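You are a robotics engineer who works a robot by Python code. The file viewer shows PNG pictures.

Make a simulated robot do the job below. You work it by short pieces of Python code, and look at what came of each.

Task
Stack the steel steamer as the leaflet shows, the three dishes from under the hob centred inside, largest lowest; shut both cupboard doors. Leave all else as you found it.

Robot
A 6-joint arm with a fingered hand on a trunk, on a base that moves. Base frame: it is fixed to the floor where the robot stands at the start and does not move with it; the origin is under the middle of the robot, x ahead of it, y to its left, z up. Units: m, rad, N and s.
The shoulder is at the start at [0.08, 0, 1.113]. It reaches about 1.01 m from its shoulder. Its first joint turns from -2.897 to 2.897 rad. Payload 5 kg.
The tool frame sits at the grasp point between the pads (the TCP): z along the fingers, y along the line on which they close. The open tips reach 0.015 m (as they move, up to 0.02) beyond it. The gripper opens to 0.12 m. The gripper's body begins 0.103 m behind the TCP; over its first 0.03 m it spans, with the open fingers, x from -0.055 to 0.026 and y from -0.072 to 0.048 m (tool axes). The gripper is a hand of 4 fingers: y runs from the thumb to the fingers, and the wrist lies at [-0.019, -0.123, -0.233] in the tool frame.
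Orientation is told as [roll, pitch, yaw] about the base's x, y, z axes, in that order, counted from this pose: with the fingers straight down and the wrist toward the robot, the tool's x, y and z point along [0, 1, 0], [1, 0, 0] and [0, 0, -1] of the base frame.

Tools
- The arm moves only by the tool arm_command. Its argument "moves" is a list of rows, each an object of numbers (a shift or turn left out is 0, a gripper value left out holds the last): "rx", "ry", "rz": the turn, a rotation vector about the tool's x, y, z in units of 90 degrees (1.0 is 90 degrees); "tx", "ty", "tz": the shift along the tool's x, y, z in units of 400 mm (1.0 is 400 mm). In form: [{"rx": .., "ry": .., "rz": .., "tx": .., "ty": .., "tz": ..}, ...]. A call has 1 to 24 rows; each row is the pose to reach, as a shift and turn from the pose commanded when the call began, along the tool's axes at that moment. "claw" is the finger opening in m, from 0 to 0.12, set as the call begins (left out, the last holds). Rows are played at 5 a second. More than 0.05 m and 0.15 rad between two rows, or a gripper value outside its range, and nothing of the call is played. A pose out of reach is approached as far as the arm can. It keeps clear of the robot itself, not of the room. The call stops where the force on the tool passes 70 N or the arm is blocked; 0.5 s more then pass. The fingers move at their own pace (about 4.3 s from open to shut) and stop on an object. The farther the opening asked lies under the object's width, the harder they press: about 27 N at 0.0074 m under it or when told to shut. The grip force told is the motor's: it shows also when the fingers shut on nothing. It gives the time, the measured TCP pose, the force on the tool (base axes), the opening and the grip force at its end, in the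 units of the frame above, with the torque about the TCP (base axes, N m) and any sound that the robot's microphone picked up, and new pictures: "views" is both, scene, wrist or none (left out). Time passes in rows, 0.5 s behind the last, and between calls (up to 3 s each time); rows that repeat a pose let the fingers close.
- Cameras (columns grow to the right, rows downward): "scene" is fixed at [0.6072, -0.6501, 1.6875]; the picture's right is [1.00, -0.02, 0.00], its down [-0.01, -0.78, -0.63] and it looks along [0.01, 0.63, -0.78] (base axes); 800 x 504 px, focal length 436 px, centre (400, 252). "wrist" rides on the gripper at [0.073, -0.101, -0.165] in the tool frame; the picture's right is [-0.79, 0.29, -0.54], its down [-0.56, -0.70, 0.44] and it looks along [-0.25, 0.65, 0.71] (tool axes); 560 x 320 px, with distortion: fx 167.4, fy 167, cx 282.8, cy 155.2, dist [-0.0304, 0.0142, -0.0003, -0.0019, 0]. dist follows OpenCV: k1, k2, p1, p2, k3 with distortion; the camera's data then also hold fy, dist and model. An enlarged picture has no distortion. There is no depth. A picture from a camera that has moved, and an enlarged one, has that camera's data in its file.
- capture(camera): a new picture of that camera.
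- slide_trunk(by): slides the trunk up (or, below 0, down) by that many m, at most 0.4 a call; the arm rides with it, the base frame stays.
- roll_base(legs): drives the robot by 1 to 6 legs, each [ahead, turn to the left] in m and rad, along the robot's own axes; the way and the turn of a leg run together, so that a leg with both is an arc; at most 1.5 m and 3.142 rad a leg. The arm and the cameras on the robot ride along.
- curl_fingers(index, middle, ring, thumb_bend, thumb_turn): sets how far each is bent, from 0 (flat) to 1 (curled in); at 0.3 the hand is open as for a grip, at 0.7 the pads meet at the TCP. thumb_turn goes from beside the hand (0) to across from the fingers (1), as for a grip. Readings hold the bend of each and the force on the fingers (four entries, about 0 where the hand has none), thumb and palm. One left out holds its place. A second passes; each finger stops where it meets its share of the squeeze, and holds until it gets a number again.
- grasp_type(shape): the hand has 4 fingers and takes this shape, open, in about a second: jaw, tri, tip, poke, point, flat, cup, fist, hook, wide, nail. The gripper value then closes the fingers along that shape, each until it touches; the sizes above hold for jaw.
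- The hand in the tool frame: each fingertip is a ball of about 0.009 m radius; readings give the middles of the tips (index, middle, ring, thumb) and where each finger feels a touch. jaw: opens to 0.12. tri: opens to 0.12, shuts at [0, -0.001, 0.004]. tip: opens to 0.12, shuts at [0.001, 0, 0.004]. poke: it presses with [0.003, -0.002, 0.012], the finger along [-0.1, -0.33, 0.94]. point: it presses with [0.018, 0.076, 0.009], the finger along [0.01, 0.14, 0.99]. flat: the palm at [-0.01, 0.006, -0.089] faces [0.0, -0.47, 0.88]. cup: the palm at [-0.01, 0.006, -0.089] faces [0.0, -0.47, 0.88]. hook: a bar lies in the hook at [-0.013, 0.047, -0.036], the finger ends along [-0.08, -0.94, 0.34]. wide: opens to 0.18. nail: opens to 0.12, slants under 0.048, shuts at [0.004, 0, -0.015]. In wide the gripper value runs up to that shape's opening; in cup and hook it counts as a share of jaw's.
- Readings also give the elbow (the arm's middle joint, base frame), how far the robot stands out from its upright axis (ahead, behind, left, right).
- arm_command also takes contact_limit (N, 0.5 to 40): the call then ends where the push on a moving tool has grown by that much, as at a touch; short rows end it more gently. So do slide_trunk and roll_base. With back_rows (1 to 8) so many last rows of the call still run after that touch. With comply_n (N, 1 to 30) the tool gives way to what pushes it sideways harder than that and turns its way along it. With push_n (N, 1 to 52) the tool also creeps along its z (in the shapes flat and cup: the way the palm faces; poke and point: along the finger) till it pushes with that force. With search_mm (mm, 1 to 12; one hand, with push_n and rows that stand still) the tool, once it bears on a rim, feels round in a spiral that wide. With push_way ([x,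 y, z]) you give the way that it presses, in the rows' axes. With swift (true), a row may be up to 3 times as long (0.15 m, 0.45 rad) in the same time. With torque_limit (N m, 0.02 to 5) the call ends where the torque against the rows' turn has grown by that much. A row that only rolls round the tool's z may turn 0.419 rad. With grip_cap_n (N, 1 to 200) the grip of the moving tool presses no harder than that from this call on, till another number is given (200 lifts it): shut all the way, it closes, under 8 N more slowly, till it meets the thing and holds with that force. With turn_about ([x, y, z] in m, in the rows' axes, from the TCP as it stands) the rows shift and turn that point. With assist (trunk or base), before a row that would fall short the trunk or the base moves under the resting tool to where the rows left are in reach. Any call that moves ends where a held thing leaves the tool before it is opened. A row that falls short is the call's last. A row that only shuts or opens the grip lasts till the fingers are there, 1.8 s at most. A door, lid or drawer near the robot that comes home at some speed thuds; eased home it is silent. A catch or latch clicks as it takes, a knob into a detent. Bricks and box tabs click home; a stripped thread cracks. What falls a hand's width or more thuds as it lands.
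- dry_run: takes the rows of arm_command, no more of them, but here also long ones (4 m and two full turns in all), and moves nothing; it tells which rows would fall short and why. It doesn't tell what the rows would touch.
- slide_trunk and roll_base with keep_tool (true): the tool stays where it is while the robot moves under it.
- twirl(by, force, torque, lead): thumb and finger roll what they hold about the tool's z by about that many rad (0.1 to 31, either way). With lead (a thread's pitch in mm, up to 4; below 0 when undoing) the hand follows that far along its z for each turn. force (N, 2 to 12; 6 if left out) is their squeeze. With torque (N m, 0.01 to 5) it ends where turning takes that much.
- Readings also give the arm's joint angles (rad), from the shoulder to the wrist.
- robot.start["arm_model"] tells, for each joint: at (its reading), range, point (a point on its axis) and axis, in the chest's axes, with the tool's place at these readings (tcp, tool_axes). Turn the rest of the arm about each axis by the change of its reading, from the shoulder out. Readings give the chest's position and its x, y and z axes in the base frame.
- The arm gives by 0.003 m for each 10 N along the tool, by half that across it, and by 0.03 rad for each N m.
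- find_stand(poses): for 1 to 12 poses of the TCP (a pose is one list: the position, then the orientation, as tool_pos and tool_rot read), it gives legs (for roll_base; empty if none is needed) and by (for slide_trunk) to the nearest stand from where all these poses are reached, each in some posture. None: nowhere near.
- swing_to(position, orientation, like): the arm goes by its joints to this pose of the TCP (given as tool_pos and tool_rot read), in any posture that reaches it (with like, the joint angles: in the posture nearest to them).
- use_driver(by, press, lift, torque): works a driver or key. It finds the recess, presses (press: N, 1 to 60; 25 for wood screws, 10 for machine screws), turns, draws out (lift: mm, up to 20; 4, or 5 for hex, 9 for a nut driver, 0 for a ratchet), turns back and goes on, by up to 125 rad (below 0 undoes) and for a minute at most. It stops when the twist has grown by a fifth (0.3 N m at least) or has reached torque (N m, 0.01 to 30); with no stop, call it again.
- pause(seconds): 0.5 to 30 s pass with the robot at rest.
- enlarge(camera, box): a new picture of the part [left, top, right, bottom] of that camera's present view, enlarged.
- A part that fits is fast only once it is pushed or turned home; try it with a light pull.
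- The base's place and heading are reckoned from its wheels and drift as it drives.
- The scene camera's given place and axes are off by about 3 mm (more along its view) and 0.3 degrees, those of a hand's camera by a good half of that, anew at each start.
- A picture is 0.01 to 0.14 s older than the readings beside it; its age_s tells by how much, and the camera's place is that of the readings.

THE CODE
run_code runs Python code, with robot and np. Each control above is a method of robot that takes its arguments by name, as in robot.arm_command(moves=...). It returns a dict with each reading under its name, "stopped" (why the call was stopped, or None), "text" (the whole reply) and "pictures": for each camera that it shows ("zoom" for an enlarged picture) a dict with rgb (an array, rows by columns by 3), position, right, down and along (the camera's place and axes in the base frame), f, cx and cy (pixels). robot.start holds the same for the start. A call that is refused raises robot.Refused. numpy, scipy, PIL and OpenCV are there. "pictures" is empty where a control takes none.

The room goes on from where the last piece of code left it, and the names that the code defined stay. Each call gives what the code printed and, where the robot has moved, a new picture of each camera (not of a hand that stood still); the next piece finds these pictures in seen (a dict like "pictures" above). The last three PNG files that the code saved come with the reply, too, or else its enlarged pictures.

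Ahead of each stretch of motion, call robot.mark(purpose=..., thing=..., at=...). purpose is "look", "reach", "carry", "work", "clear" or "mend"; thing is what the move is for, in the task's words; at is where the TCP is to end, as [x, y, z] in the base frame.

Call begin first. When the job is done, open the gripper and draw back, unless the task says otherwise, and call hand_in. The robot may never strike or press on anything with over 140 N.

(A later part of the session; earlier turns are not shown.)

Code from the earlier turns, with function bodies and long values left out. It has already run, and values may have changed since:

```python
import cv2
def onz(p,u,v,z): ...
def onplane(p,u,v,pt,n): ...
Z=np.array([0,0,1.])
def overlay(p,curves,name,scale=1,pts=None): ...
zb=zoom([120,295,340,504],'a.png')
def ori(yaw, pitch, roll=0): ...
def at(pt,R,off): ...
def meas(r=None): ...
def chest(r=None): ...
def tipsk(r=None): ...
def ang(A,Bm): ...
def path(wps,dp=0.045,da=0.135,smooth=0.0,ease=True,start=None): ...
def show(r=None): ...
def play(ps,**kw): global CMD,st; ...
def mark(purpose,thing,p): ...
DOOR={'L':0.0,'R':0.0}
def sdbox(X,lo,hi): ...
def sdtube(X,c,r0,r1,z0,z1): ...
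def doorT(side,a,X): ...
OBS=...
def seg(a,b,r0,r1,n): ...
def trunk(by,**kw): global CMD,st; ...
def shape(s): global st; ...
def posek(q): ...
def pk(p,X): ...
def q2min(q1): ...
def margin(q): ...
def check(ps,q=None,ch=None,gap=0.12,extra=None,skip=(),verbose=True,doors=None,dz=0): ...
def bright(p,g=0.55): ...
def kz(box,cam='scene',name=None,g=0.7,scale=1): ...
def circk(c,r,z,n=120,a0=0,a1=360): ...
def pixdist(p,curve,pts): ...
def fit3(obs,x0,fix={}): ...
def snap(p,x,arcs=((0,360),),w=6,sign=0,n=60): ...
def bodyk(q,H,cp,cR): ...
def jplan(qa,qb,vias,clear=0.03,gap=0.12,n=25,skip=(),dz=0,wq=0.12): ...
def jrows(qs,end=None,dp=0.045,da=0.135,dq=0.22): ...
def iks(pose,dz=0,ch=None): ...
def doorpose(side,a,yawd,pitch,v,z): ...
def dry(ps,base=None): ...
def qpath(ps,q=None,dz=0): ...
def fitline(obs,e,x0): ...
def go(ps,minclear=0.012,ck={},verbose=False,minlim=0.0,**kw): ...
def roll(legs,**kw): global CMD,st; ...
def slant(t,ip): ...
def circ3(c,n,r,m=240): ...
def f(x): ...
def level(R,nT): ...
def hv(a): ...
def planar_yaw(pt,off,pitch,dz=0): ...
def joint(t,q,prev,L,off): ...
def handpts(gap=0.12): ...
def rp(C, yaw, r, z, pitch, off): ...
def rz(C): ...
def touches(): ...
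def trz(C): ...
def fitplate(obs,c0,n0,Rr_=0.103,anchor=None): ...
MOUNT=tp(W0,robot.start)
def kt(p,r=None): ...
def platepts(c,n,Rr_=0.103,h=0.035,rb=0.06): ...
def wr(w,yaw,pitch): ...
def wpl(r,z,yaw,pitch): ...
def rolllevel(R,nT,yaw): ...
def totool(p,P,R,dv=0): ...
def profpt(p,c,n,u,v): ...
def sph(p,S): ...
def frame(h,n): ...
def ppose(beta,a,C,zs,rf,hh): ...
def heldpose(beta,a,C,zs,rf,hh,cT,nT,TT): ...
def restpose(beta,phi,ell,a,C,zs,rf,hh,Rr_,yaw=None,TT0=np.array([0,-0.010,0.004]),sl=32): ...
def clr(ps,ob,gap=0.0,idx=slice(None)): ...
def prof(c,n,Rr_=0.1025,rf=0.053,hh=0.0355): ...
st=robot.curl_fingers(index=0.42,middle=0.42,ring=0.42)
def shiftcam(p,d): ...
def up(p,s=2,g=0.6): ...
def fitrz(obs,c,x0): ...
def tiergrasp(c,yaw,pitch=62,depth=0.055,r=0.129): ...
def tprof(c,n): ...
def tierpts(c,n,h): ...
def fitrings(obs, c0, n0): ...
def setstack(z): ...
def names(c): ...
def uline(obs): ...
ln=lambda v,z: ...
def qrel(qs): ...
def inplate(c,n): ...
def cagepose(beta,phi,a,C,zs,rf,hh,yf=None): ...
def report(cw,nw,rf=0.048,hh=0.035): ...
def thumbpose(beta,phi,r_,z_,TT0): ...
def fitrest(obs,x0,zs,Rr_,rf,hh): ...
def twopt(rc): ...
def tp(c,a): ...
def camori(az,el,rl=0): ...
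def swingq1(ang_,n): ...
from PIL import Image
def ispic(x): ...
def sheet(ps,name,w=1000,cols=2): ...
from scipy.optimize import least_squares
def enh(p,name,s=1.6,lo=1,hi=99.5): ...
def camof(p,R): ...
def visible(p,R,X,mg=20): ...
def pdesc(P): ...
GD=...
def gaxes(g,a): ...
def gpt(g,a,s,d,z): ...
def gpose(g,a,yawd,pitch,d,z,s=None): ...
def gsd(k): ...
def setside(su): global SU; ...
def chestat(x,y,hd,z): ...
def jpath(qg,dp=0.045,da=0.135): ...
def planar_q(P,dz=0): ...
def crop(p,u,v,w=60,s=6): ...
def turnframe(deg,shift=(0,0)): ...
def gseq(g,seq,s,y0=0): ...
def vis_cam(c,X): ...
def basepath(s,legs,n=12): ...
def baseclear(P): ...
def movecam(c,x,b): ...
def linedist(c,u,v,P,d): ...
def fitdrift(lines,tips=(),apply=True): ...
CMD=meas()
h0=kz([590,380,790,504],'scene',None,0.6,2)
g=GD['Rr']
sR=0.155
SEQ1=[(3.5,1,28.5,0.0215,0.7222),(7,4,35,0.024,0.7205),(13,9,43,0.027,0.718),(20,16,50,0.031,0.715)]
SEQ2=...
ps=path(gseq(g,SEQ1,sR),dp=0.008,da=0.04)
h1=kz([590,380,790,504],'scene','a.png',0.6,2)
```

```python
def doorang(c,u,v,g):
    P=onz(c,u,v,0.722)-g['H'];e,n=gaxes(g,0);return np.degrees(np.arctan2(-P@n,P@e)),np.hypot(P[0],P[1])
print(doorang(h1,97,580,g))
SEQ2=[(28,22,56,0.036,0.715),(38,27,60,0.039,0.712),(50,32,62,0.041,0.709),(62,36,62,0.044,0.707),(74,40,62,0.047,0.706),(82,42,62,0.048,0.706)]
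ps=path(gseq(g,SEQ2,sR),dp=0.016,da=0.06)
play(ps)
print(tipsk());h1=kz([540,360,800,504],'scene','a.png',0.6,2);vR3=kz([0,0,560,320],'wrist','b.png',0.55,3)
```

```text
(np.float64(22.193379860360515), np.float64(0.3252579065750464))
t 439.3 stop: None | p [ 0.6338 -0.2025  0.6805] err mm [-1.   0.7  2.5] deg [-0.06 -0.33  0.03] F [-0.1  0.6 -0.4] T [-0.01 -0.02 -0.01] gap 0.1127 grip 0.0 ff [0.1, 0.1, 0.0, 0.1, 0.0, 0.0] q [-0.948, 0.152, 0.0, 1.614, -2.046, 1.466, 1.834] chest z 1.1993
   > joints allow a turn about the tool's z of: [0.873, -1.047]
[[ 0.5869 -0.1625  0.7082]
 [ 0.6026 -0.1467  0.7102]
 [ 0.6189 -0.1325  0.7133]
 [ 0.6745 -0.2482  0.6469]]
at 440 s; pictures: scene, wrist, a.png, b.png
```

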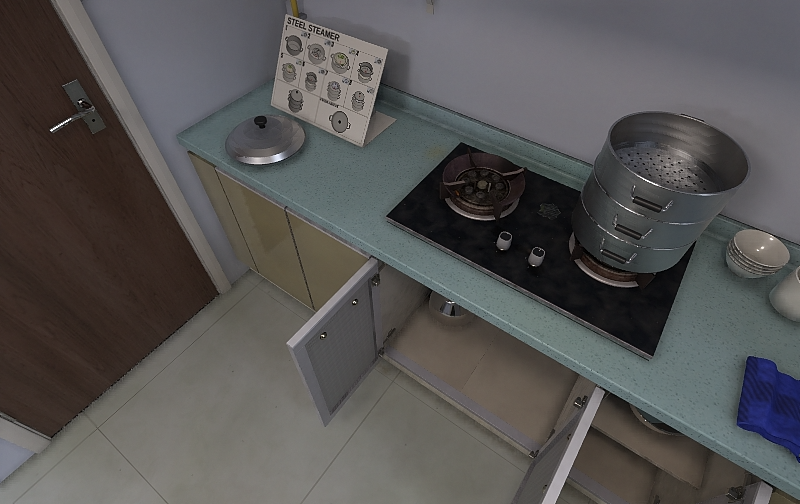

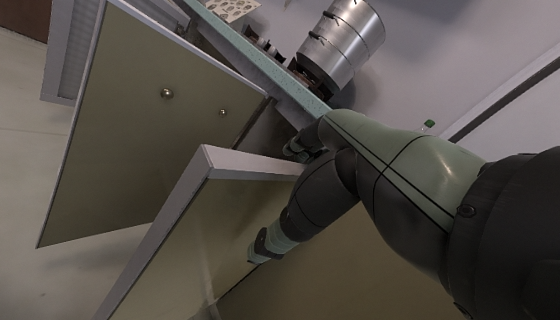

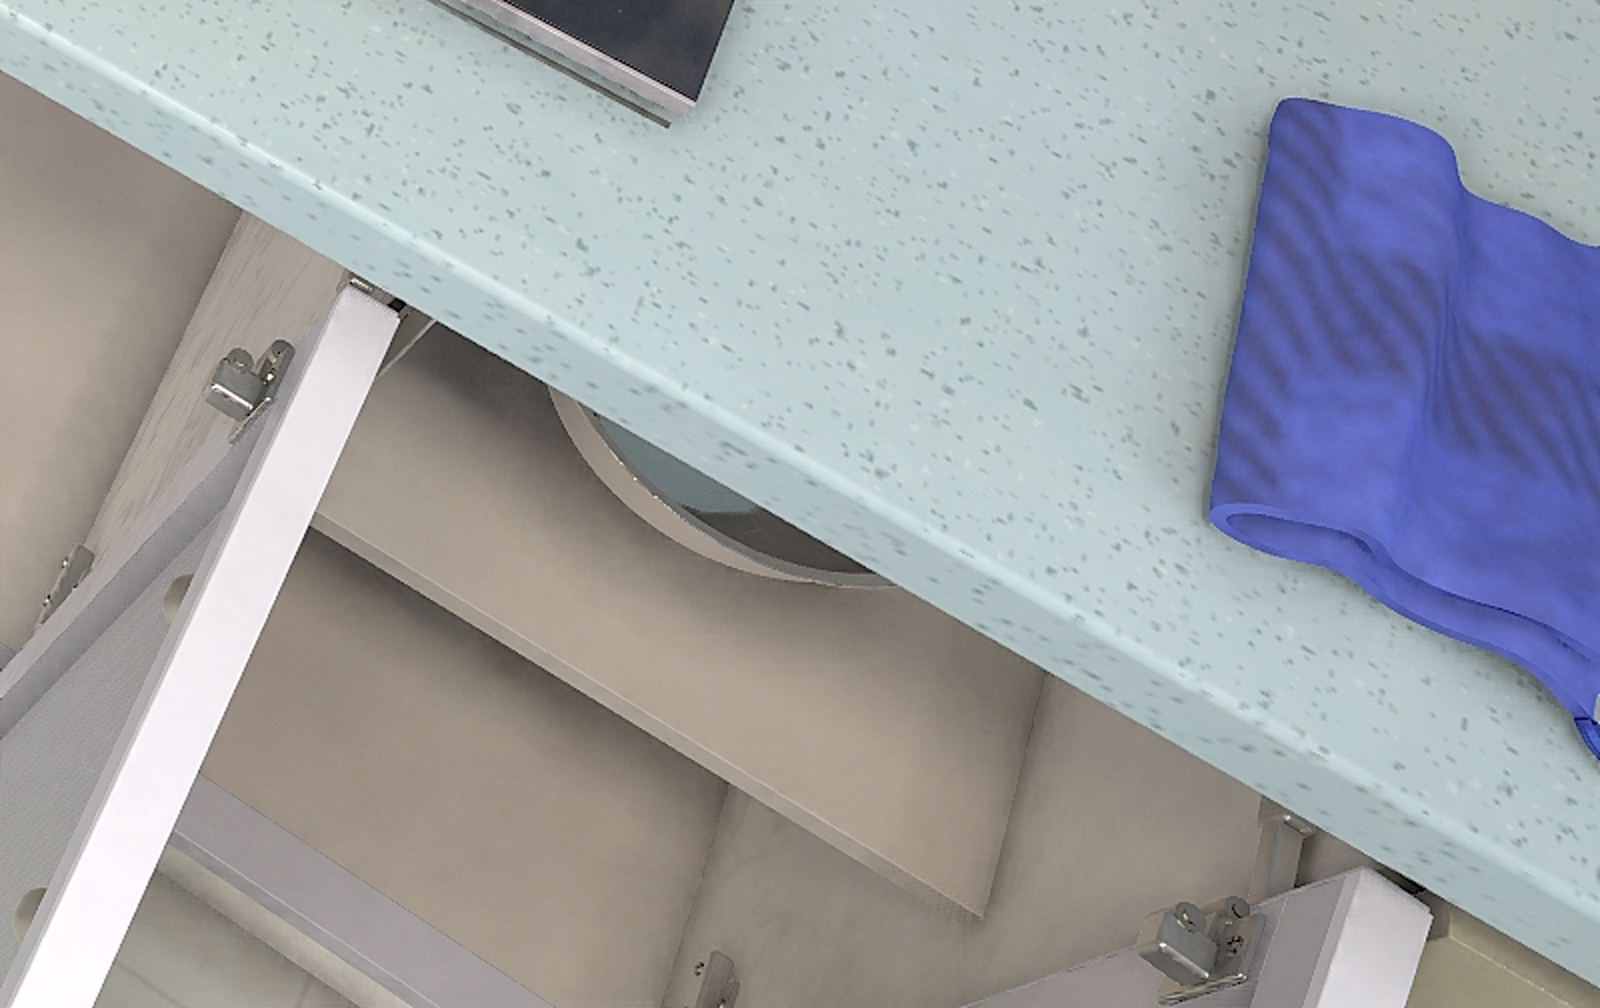

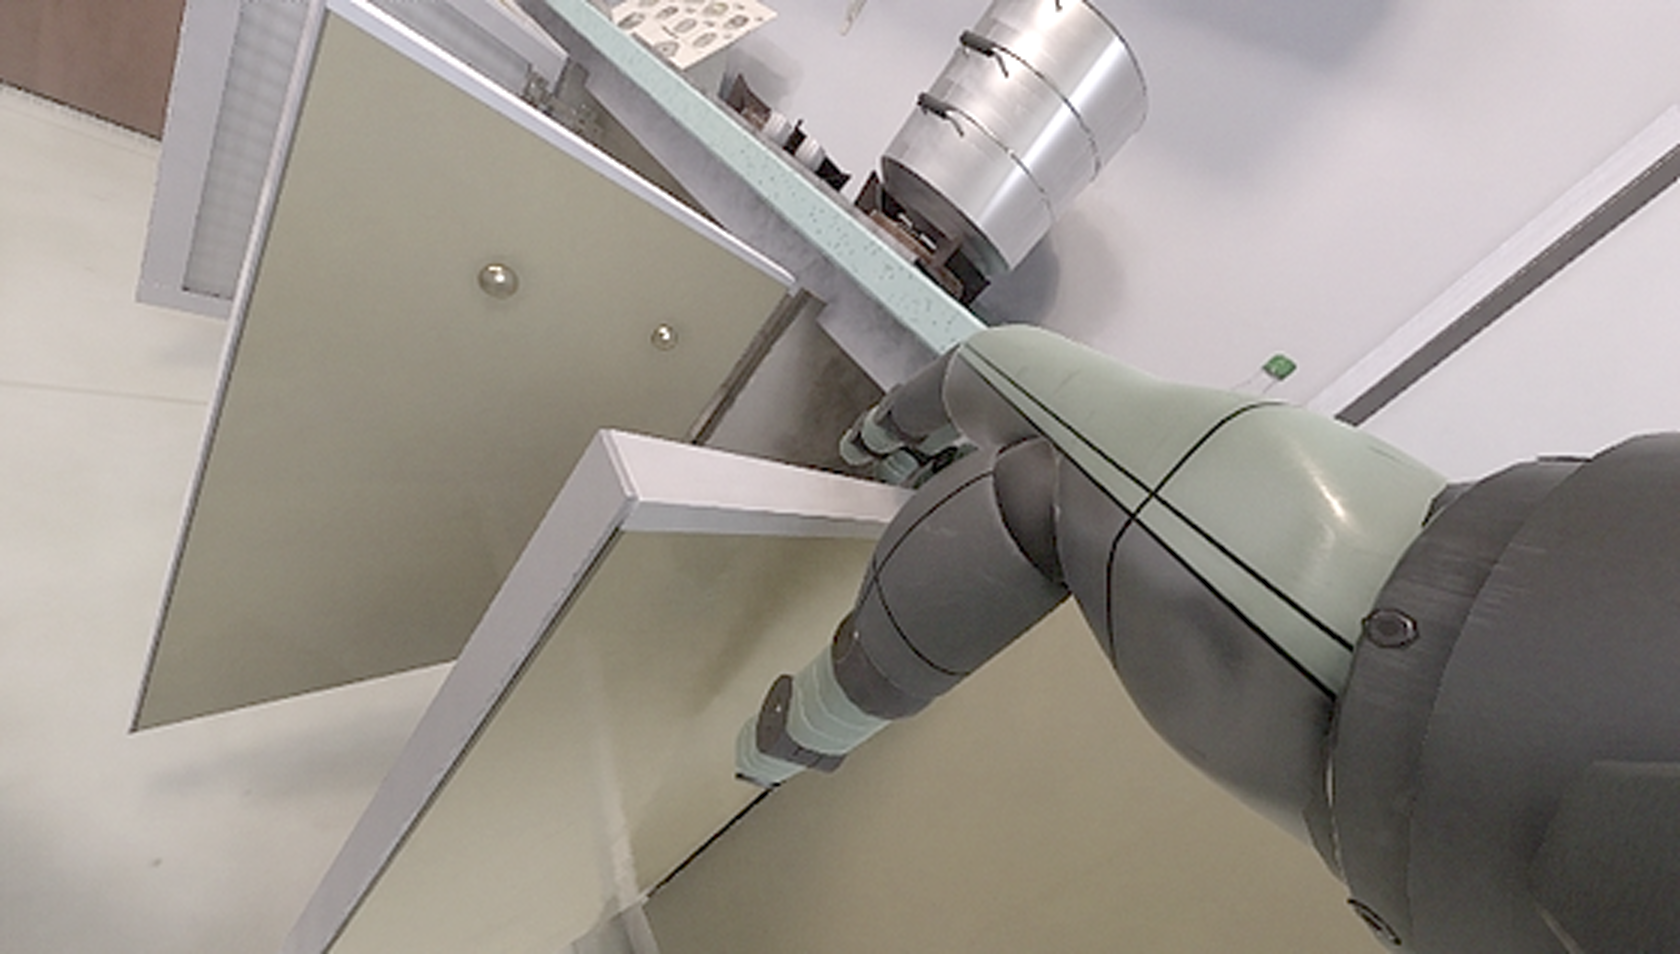

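```python
print(doorang(vR3,635,497,g),doorang(h1,1400,1006,g))
DOOR['Rr']=83
CMD=meas()
def campose(c,R): return at(c,R,MOUNT['position'])
Ra=ori(108,64)
LA=campose([0.475,-0.38,0.76],Ra);LB=campose([0.475,-0.38,0.60],Ra);print(LA[0])
up=(CMD[0]+[-0.005,-0.02,0.095],ori(128,64));over=(np.r_[LA[0][:2]+[0.015,0],0.78],ori(112,64))
ps=path([up,over,LA],smooth=0.5)
mark('look','the third dish (blue bowl)',LA[0])
o=check(ps+path([LB],start=LA))
```

```text
(np.float64(83.86521540243062), np.float64(0.3217841297068879)) (np.float64(78.61337342509898), np.float64(0.03199779274426687))
[ 0.493  -0.202   0.6584]
0 [ 0.633 -0.207  0.702] [-0.95  0.14  1.7  -2.06  1.49  1.9 ] lim 0.51 step 0.08 doorRr 0.012 top 0.115
1 [ 0.63  -0.215  0.742] [-0.95  0.13  1.84 -2.09  1.53  2.03] lim 0.47 step 0.14 doorRr 0.020 top 0.120
2 [ 0.609 -0.219  0.774] [-1.    0.09  1.99 -2.16  1.51  2.19] lim 0.48 step 0.15 doorRr 0.010 top 0.122
3 [ 0.569 -0.212  0.778] [-1.12  0.02  2.09 -2.28  1.38  2.32] lim 0.48 step 0.14 doorRr 0.022 top 0.116
4 [ 0.529 -0.206  0.777] [-1.27 -0.04  2.15 -2.45  1.23  2.48] lim 0.41 step 0.17 doorRr 0.061 top 0.109
5 [ 0.505 -0.202  0.747] [-1.37 -0.1   2.12 -2.56  1.07  2.55] lim 0.30 step 0.16 doorRr 0.081 top 0.106
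6 [ 0.499 -0.202  0.707] [-1.4  -0.14  2.03 -2.56  0.94  2.52] lim 0.30 step 0.13 doorRr 0.075 top 0.109
7 [ 0.495 -0.202  0.675] [-1.42 -0.16  1.96 -2.56  0.84  2.5 ] lim 0.30 step 0.10 doorRr 0.053 top 0.119
8 [ 0.493 -0.202  0.658] [-1.44 -0.17  1.92 -2.56  0.79  2.48] lim 0.31 step 0.05 doorRr 0.043 doorR 0.124
9 [ 0.493 -0.202  0.636] [-1.44 -0.17  1.85 -2.52  0.73  2.43] lim 0.35 step 0.06 doorRr 0.030 doorR 0.124
10 [ 0.493 -0.202  0.596] [-1.44 -0.16  1.73 -2.43  0.64  2.31] lim 0.44 step 0.12 doorRr 0.018 doorR 0.124
11 [ 0.493 -0.202  0.555] [-1.44 -0.14  1.59 -2.3   0.55  2.17] lim 0.56 step 0.15 doorRr 0.018 doorR 0.124
12 [ 0.493 -0.202  0.515] [-1.44 -0.11  1.44 -2.13  0.48  1.97] lim 0.61 step 0.20 doorRr 0.018 doorR 0.124
13 [ 0.493 -0.202  0.498] [-1.44 -0.1   1.37 -2.04  0.46  1.87] lim 0.62 step 0.10 doorRr 0.018 doorR 0.124
at 440 s; pictures: none, as the robot has not moved
```

```python
LA=campose([0.455,-0.38,0.74],Ra);LB=campose([0.455,-0.38,0.60],Ra)
up=(CMD[0]+[-0.005,-0.02,0.105],ori(128,64));over=(np.r_[LA[0][:2]+[0.03,0],0.785],ori(112,64))
ps=path([up,over,LA],smooth=0.5)
mark('look','the third dish (blue bowl)',LA[0])
go(ps,minclear=0.008)
vR4=kz([0,0,560,320],'wrist','a.png',0.5,3)
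```

```text
rows 10 clear 0.012 lim 0.27 step 0.16 every row is in reach
t 443.1 stop: None | p [ 0.473  -0.2017  0.6357] err mm [ 0.1  0.3 -2.7] deg [-0.07 -0.13  0.14] F [-0.5 -0.1 -0.3] T [ 0.01 -0.    0.01] gap 0.1127 grip 0.1 ff [0.0, 0.0, 0.1, 0.1, 0.1, 0.1] q [-1.499, -0.173, 0.0, 1.857, -2.585, 0.7, 2.508] chest z 1.1994
   > joints allow a turn about the tool's z of: [0.175, -2.269]
at 443 s; pictures: scene, wrist, a.png
```

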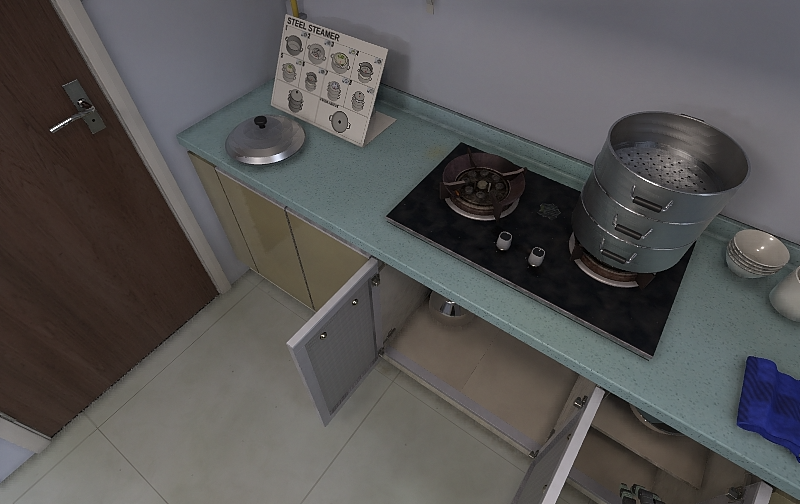

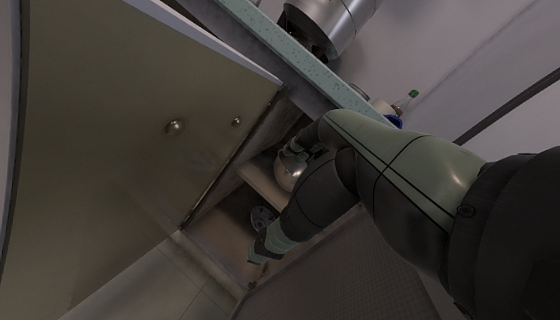

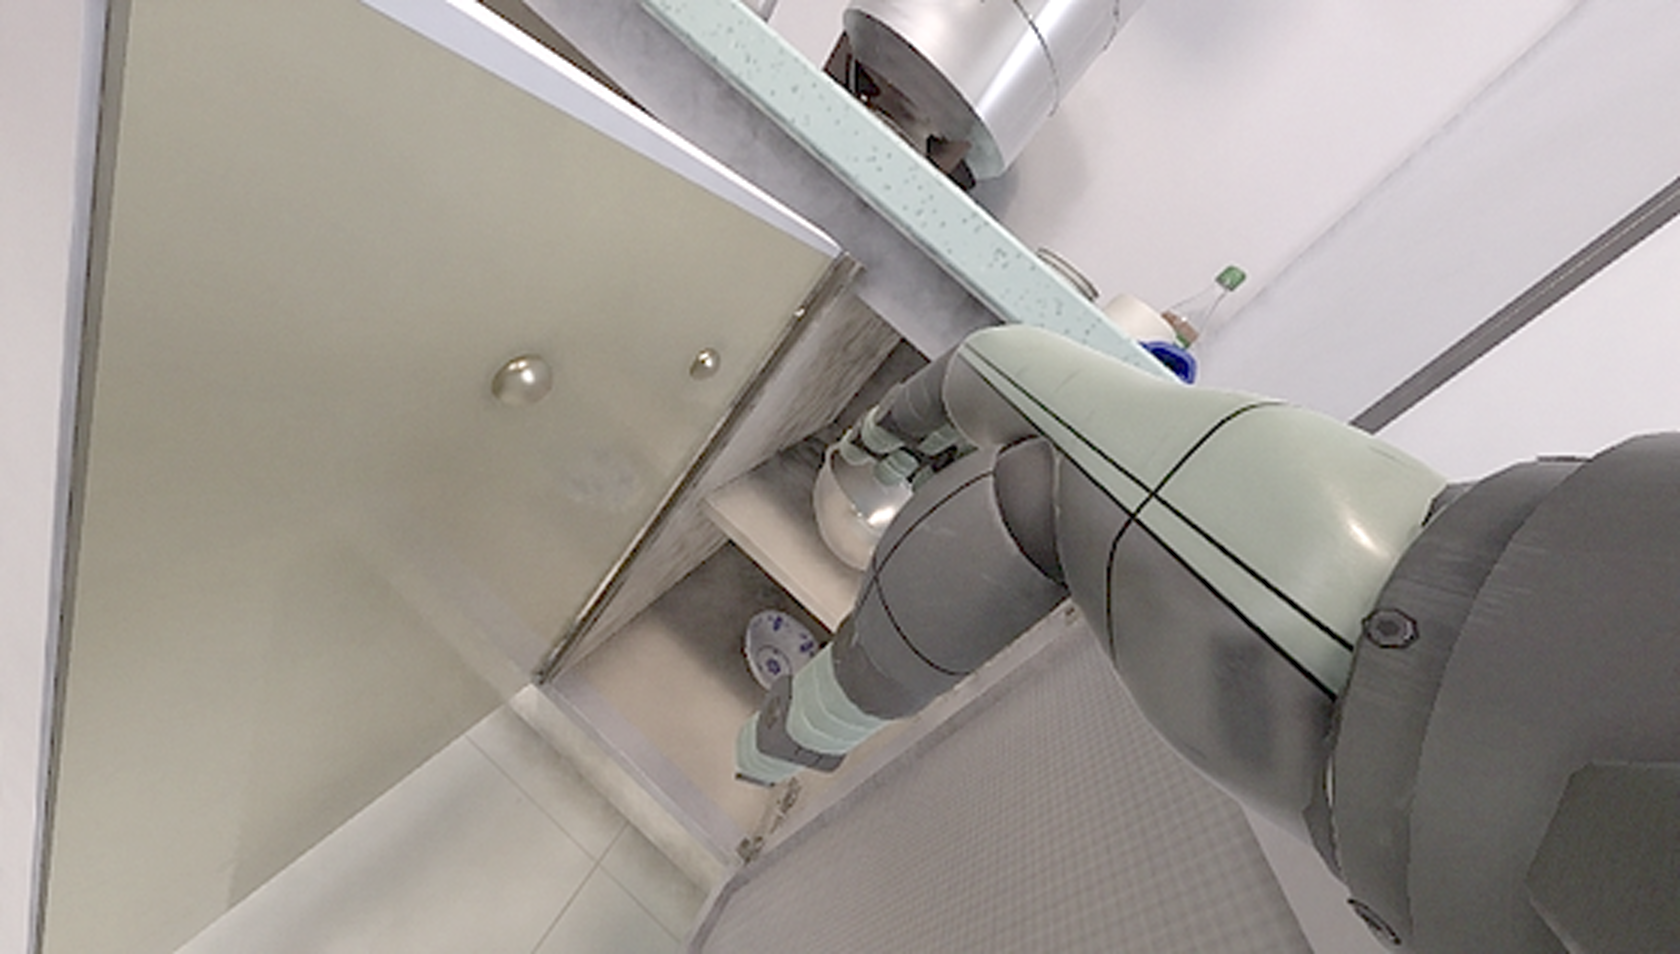

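```python
bw1=kz([238,195,292,240],'wrist','a.png',0.5,3)
cw_=kz([170,140,300,300],'wrist','b.png',0.5,3)
sc_=kz([540,360,800,504],'scene','c.png',0.6,2)
```

```text
at 447 s; pictures: a.png, b.png, c.png
```

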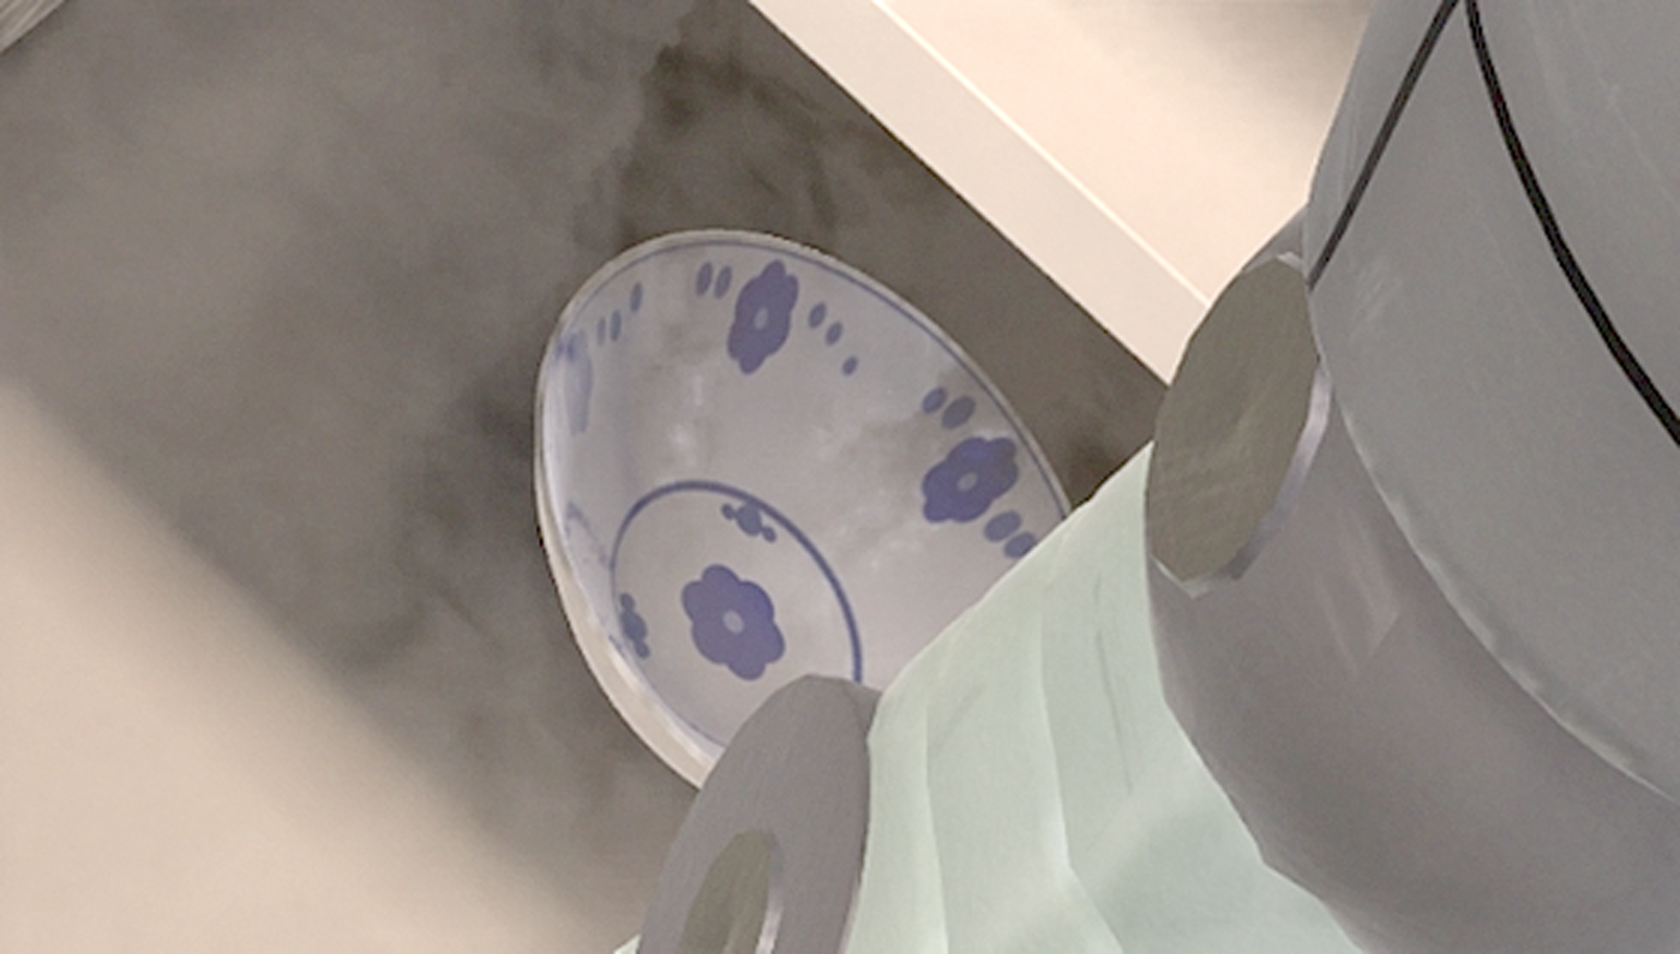

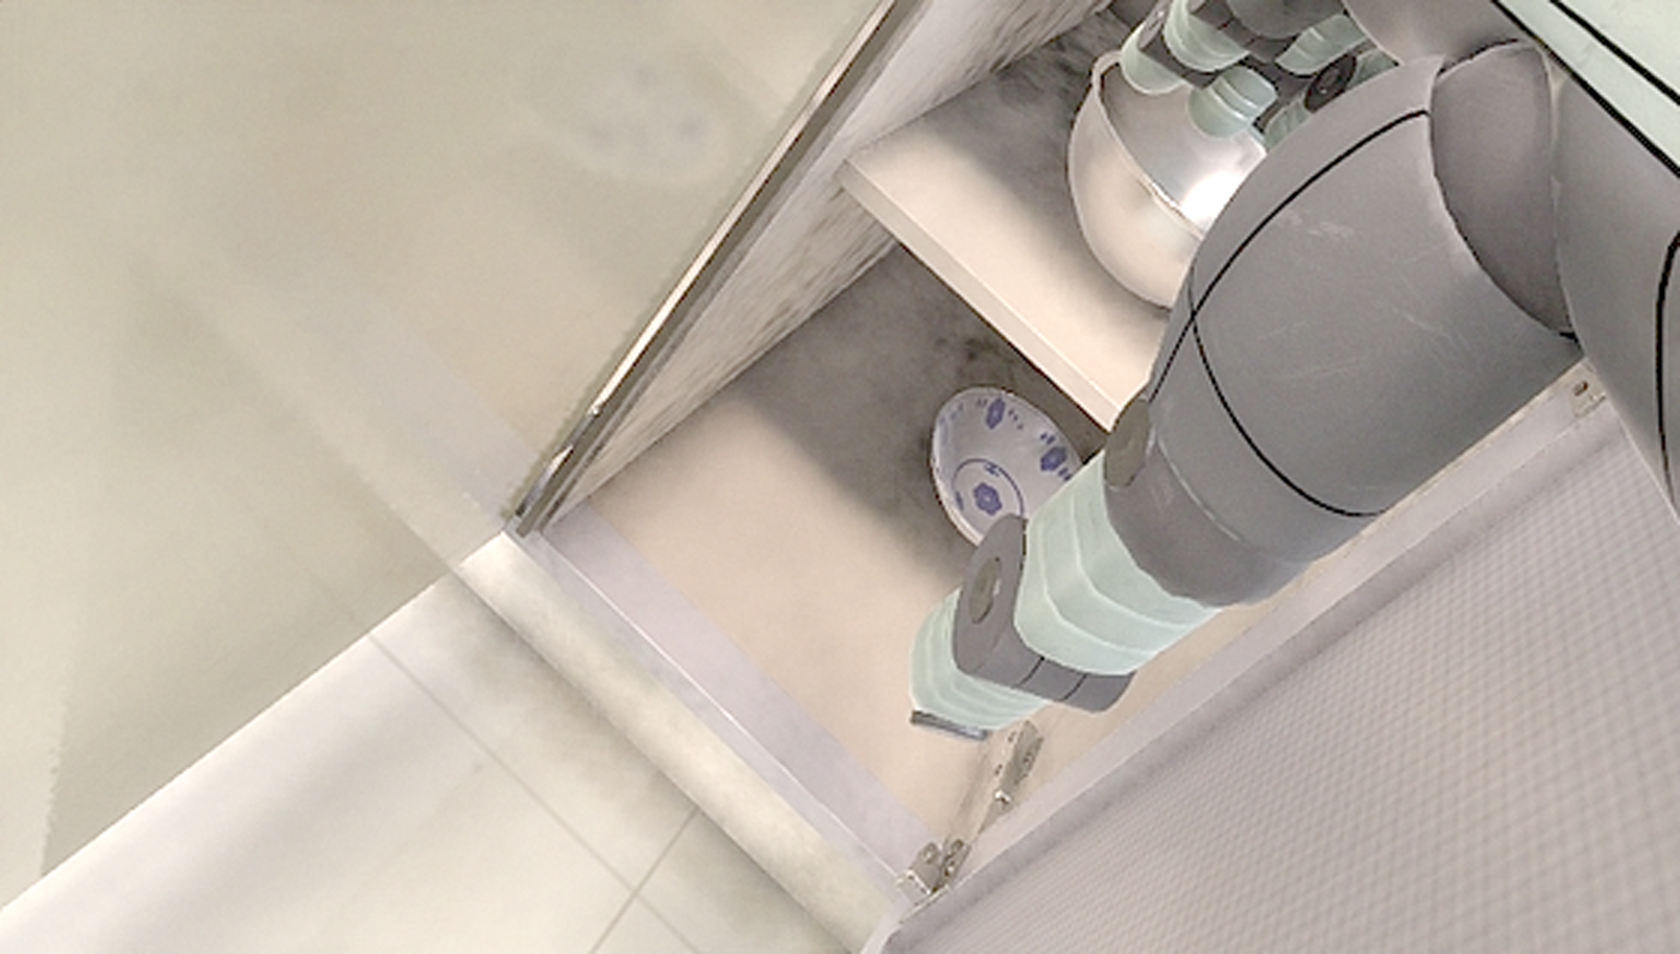

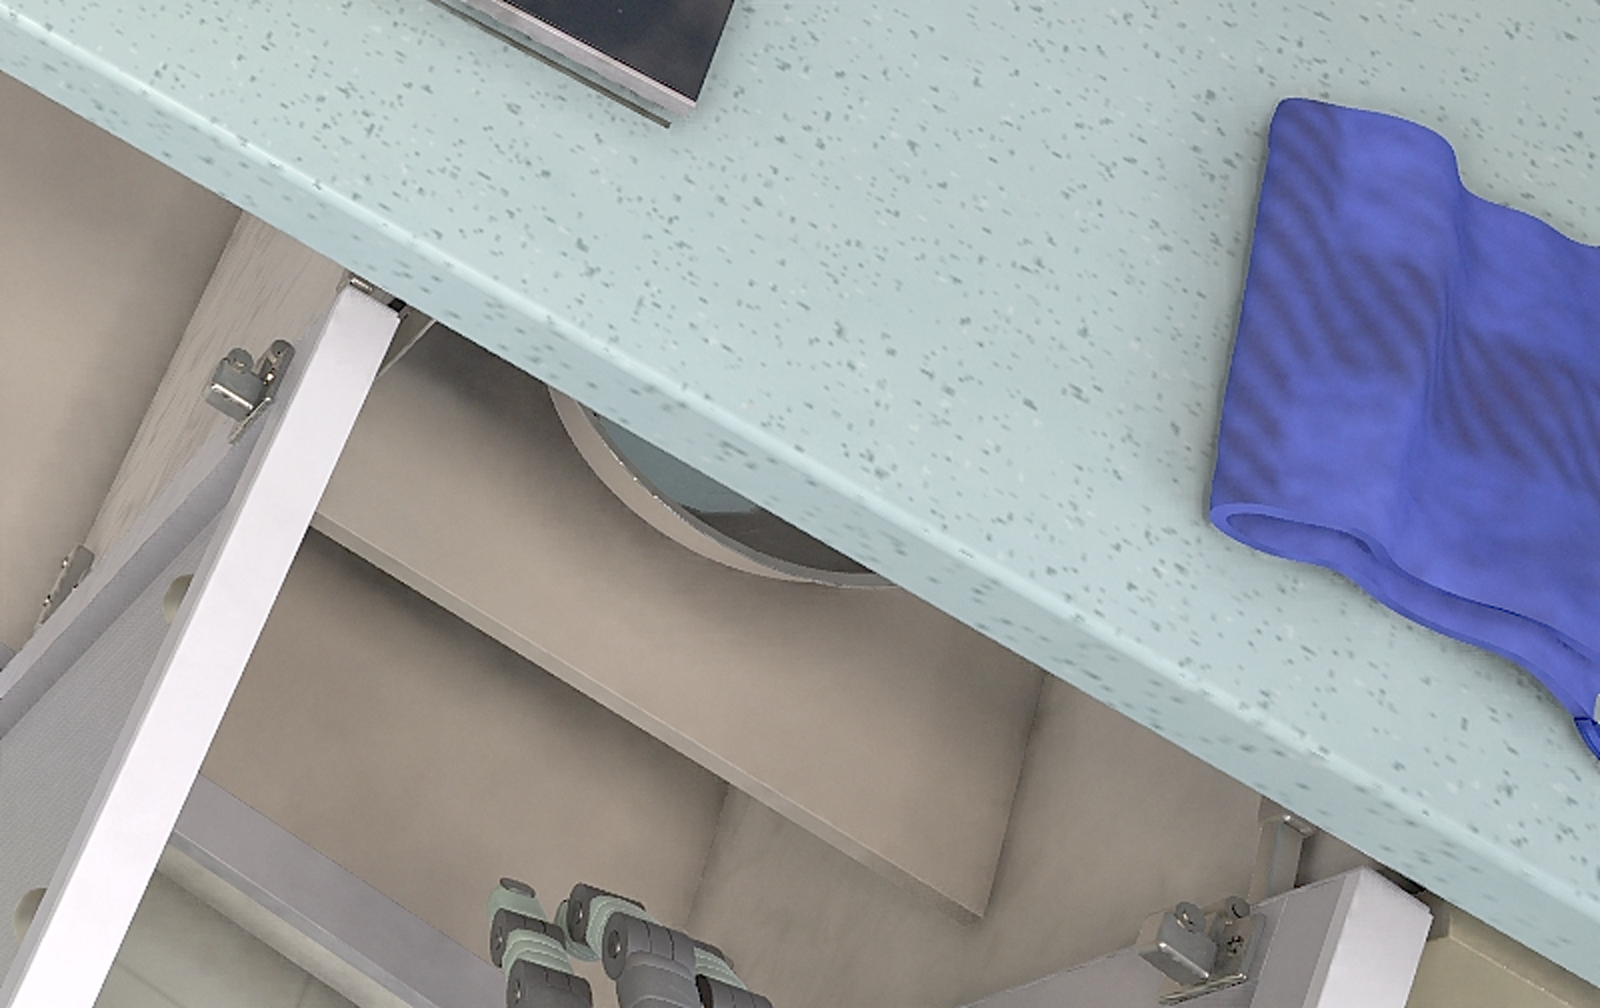

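```python
print('floor/left wall',onz(cw_,700,409,0.099),onz(cw_,850,284,0.099),'right wall',onz(sc_,725,790,0.099),onz(sc_,690,915,0.099))
print('shelf corner L',onplane(cw_,848,160,[0.35,0,0],[1,0,0]),onplane(cw_,836,180,[0.35,0,0],[1,0,0]),'R',onplane(sc_,988,905,[0.667,0,0],[1,0,0]),onplane(sc_,975,920,[0.667,0,0],[1,0,0]))
print('sill',onz(cw_,592,503,0.101),onz(cw_,553,545,0.101),onz(cw_,900,880,0.101))
cb=onz(bw1,734,622,0.107);print('bowl floor centre',cb)
rimp=[(540,380),(548,340),(570,298),(610,261),(660,237),(720,229),(780,238),(850,268),(920,316),(980,375),(1030,440),(1069,510)]
for zt in(0.14,0.15,0.16,0.17):
    P=np.array([onz(bw1,u,v,zt)[:2] for u,v in rimp]+[onz(bw1,u,v,zt)[:2] for u,v in[(534,450),(540,520),(570,615),(620,708),(700,788)]])
    s=least_squares(lambda x:np.linalg.norm(P-x[:2],axis=1)-x[2],[*cb[:2],0.08]);print(zt,s.x,np.abs(s.fun).max())
```

```text
floor/left wall [0.3485 0.1777 0.099 ] [0.3461 0.3998 0.099 ] right wall [0.6683 0.2205 0.099 ] [0.6701 0.147  0.099 ]
shelf corner L [0.35   0.0621 0.4348] [0.35   0.0682 0.4159] R [0.667  0.0727 0.4318] [0.667  0.0676 0.4237]
sill [0.352  0.0659 0.101 ] [0.3569 0.0297 0.101 ] [0.6536 0.0288 0.101 ]
bowl floor centre [0.5728 0.3063 0.107 ]
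0.14 [0.5755 0.3136 0.0863] 0.0020702246226223797
0.15 [0.5735 0.302  0.0849] 0.002035634696028979
0.16 [0.5715 0.2904 0.0834] 0.0020010440859967032
0.17 [0.5694 0.2788 0.082 ] 0.00196645392003518
at 447 s; pictures: none, as the robot has not moved
```

```python
zbb=bright(dict(zb),0.6);zbb['rgb']=cv2.resize(zbb['rgb'],None,fx=2,fy=2,interpolation=cv2.INTER_CUBIC)
for k in('f','cx','cy'): zbb[k]=zb[k]*2
overlay(zbb,[circ3([0,0,0.10],Z,0.30),circ3([0,0,0.10],Z,0.338),circ3([0,0,0.15],Z,0.28)],'a.png')
print('hob door tip',onz(vR3,330,2,0.722),onz(vR3,133,732,0.11),'Rr tip',onz(vR3,635,497,0.722),onz(vR3,603,432,0.722))
```

```text
hob door tip [ 0.3737 -0.3315  0.722 ] [ 0.3266 -0.3237  0.11  ] Rr tip [ 0.6376 -0.3199  0.722 ] [ 0.6199 -0.3189  0.722 ]
at 447 s; pictures: a.png
```

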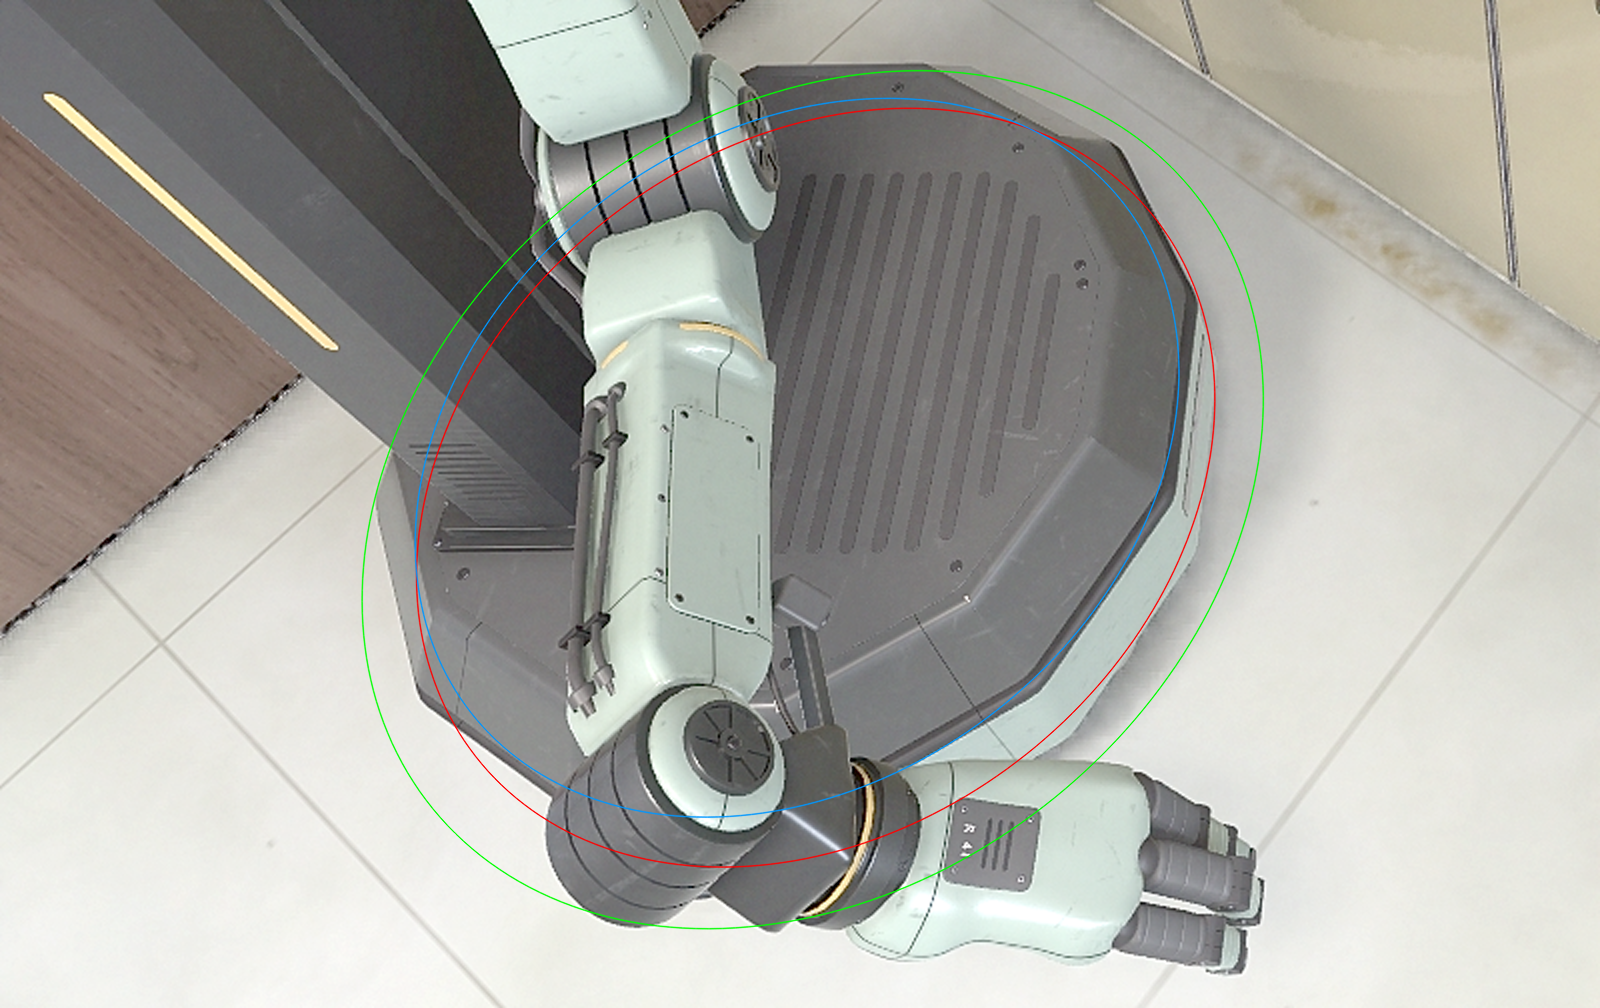

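```python
BW=np.array([0.573,0.304])
OBS['cabR']=lambda X:np.minimum.reduce([sdbox(X,[0.325,0.02,0],[0.35,0.6,0.721]),sdbox(X,[0.666,0.02,0],[1.1,0.6,0.721]),sdbox(X,[0.675,0,0],[1.1,0.6,0.721]),sdbox(X,[0.325,0.025,0],[1.1,0.6,0.101]),sdbox(X,[0.635,-0.04,0.15],[0.67,0.09,0.22]),sdbox(X,[0.635,-0.04,0.6],[0.67,0.09,0.68])])
OBS['shelfR']=lambda X:sdbox(X,[0.34,0.062,0.414],[0.67,0.6,0.436])
DOOR['Rr']=84
CMD=meas();cp,cR=chest()
for d_ in(-0.1,-0.2,-0.3,-0.4,-0.474): check([(CMD[0]+Z*d_,CMD[1])],dz=d_)
print(st['trunk travel left (down, up)'])
mark('reach','the third dish (blue bowl)',[0.558,0.238,0.128])
trunk(-0.28)
bw2=kz([150,100,330,260],'wrist','a.png',0.5,3)
```

```text
0 [ 0.473 -0.202  0.536] [-1.5  -0.17  1.86 -2.58  0.7   2.51] lim 0.28 step 0.00 doorRr 0.036 doorR 0.104
0 [ 0.473 -0.202  0.436] [-1.5  -0.17  1.86 -2.58  0.7   2.51] lim 0.28 step 0.00 doorRr 0.036 doorR 0.104
0 [ 0.473 -0.202  0.336] [-1.5  -0.17  1.86 -2.58  0.7   2.51] lim 0.28 step 0.00 doorRr 0.036 doorR 0.104
0 [ 0.473 -0.202  0.236] [-1.5  -0.17  1.86 -2.58  0.7   2.51] lim 0.28 step 0.00 doorRr 0.036 doorR 0.104
0 [ 0.473 -0.202  0.162] [-1.5  -0.17  1.86 -2.58  0.7   2.51] lim 0.28 step 0.00 doorRr 0.036 self 0.052
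[-0.479, 0.361]
t 451.1 stop: None | p [ 0.4734 -0.2012  0.357 ] err mm [0.4 0.5 0.9] deg [-0.02  0.05  0.08] F [-0.2  0.2 -0.7] T [ 0.    0.01 -0.02] gap 0.1127 grip 0.0 ff [0.0, 0.0, 0.0, 0.0, 0.0, 0.0] q [-1.499, -0.171, 0.0, 1.861, -2.585, 0.703, 2.51] chest z 0.9198
at 451 s; pictures: scene, wrist, a.png
```

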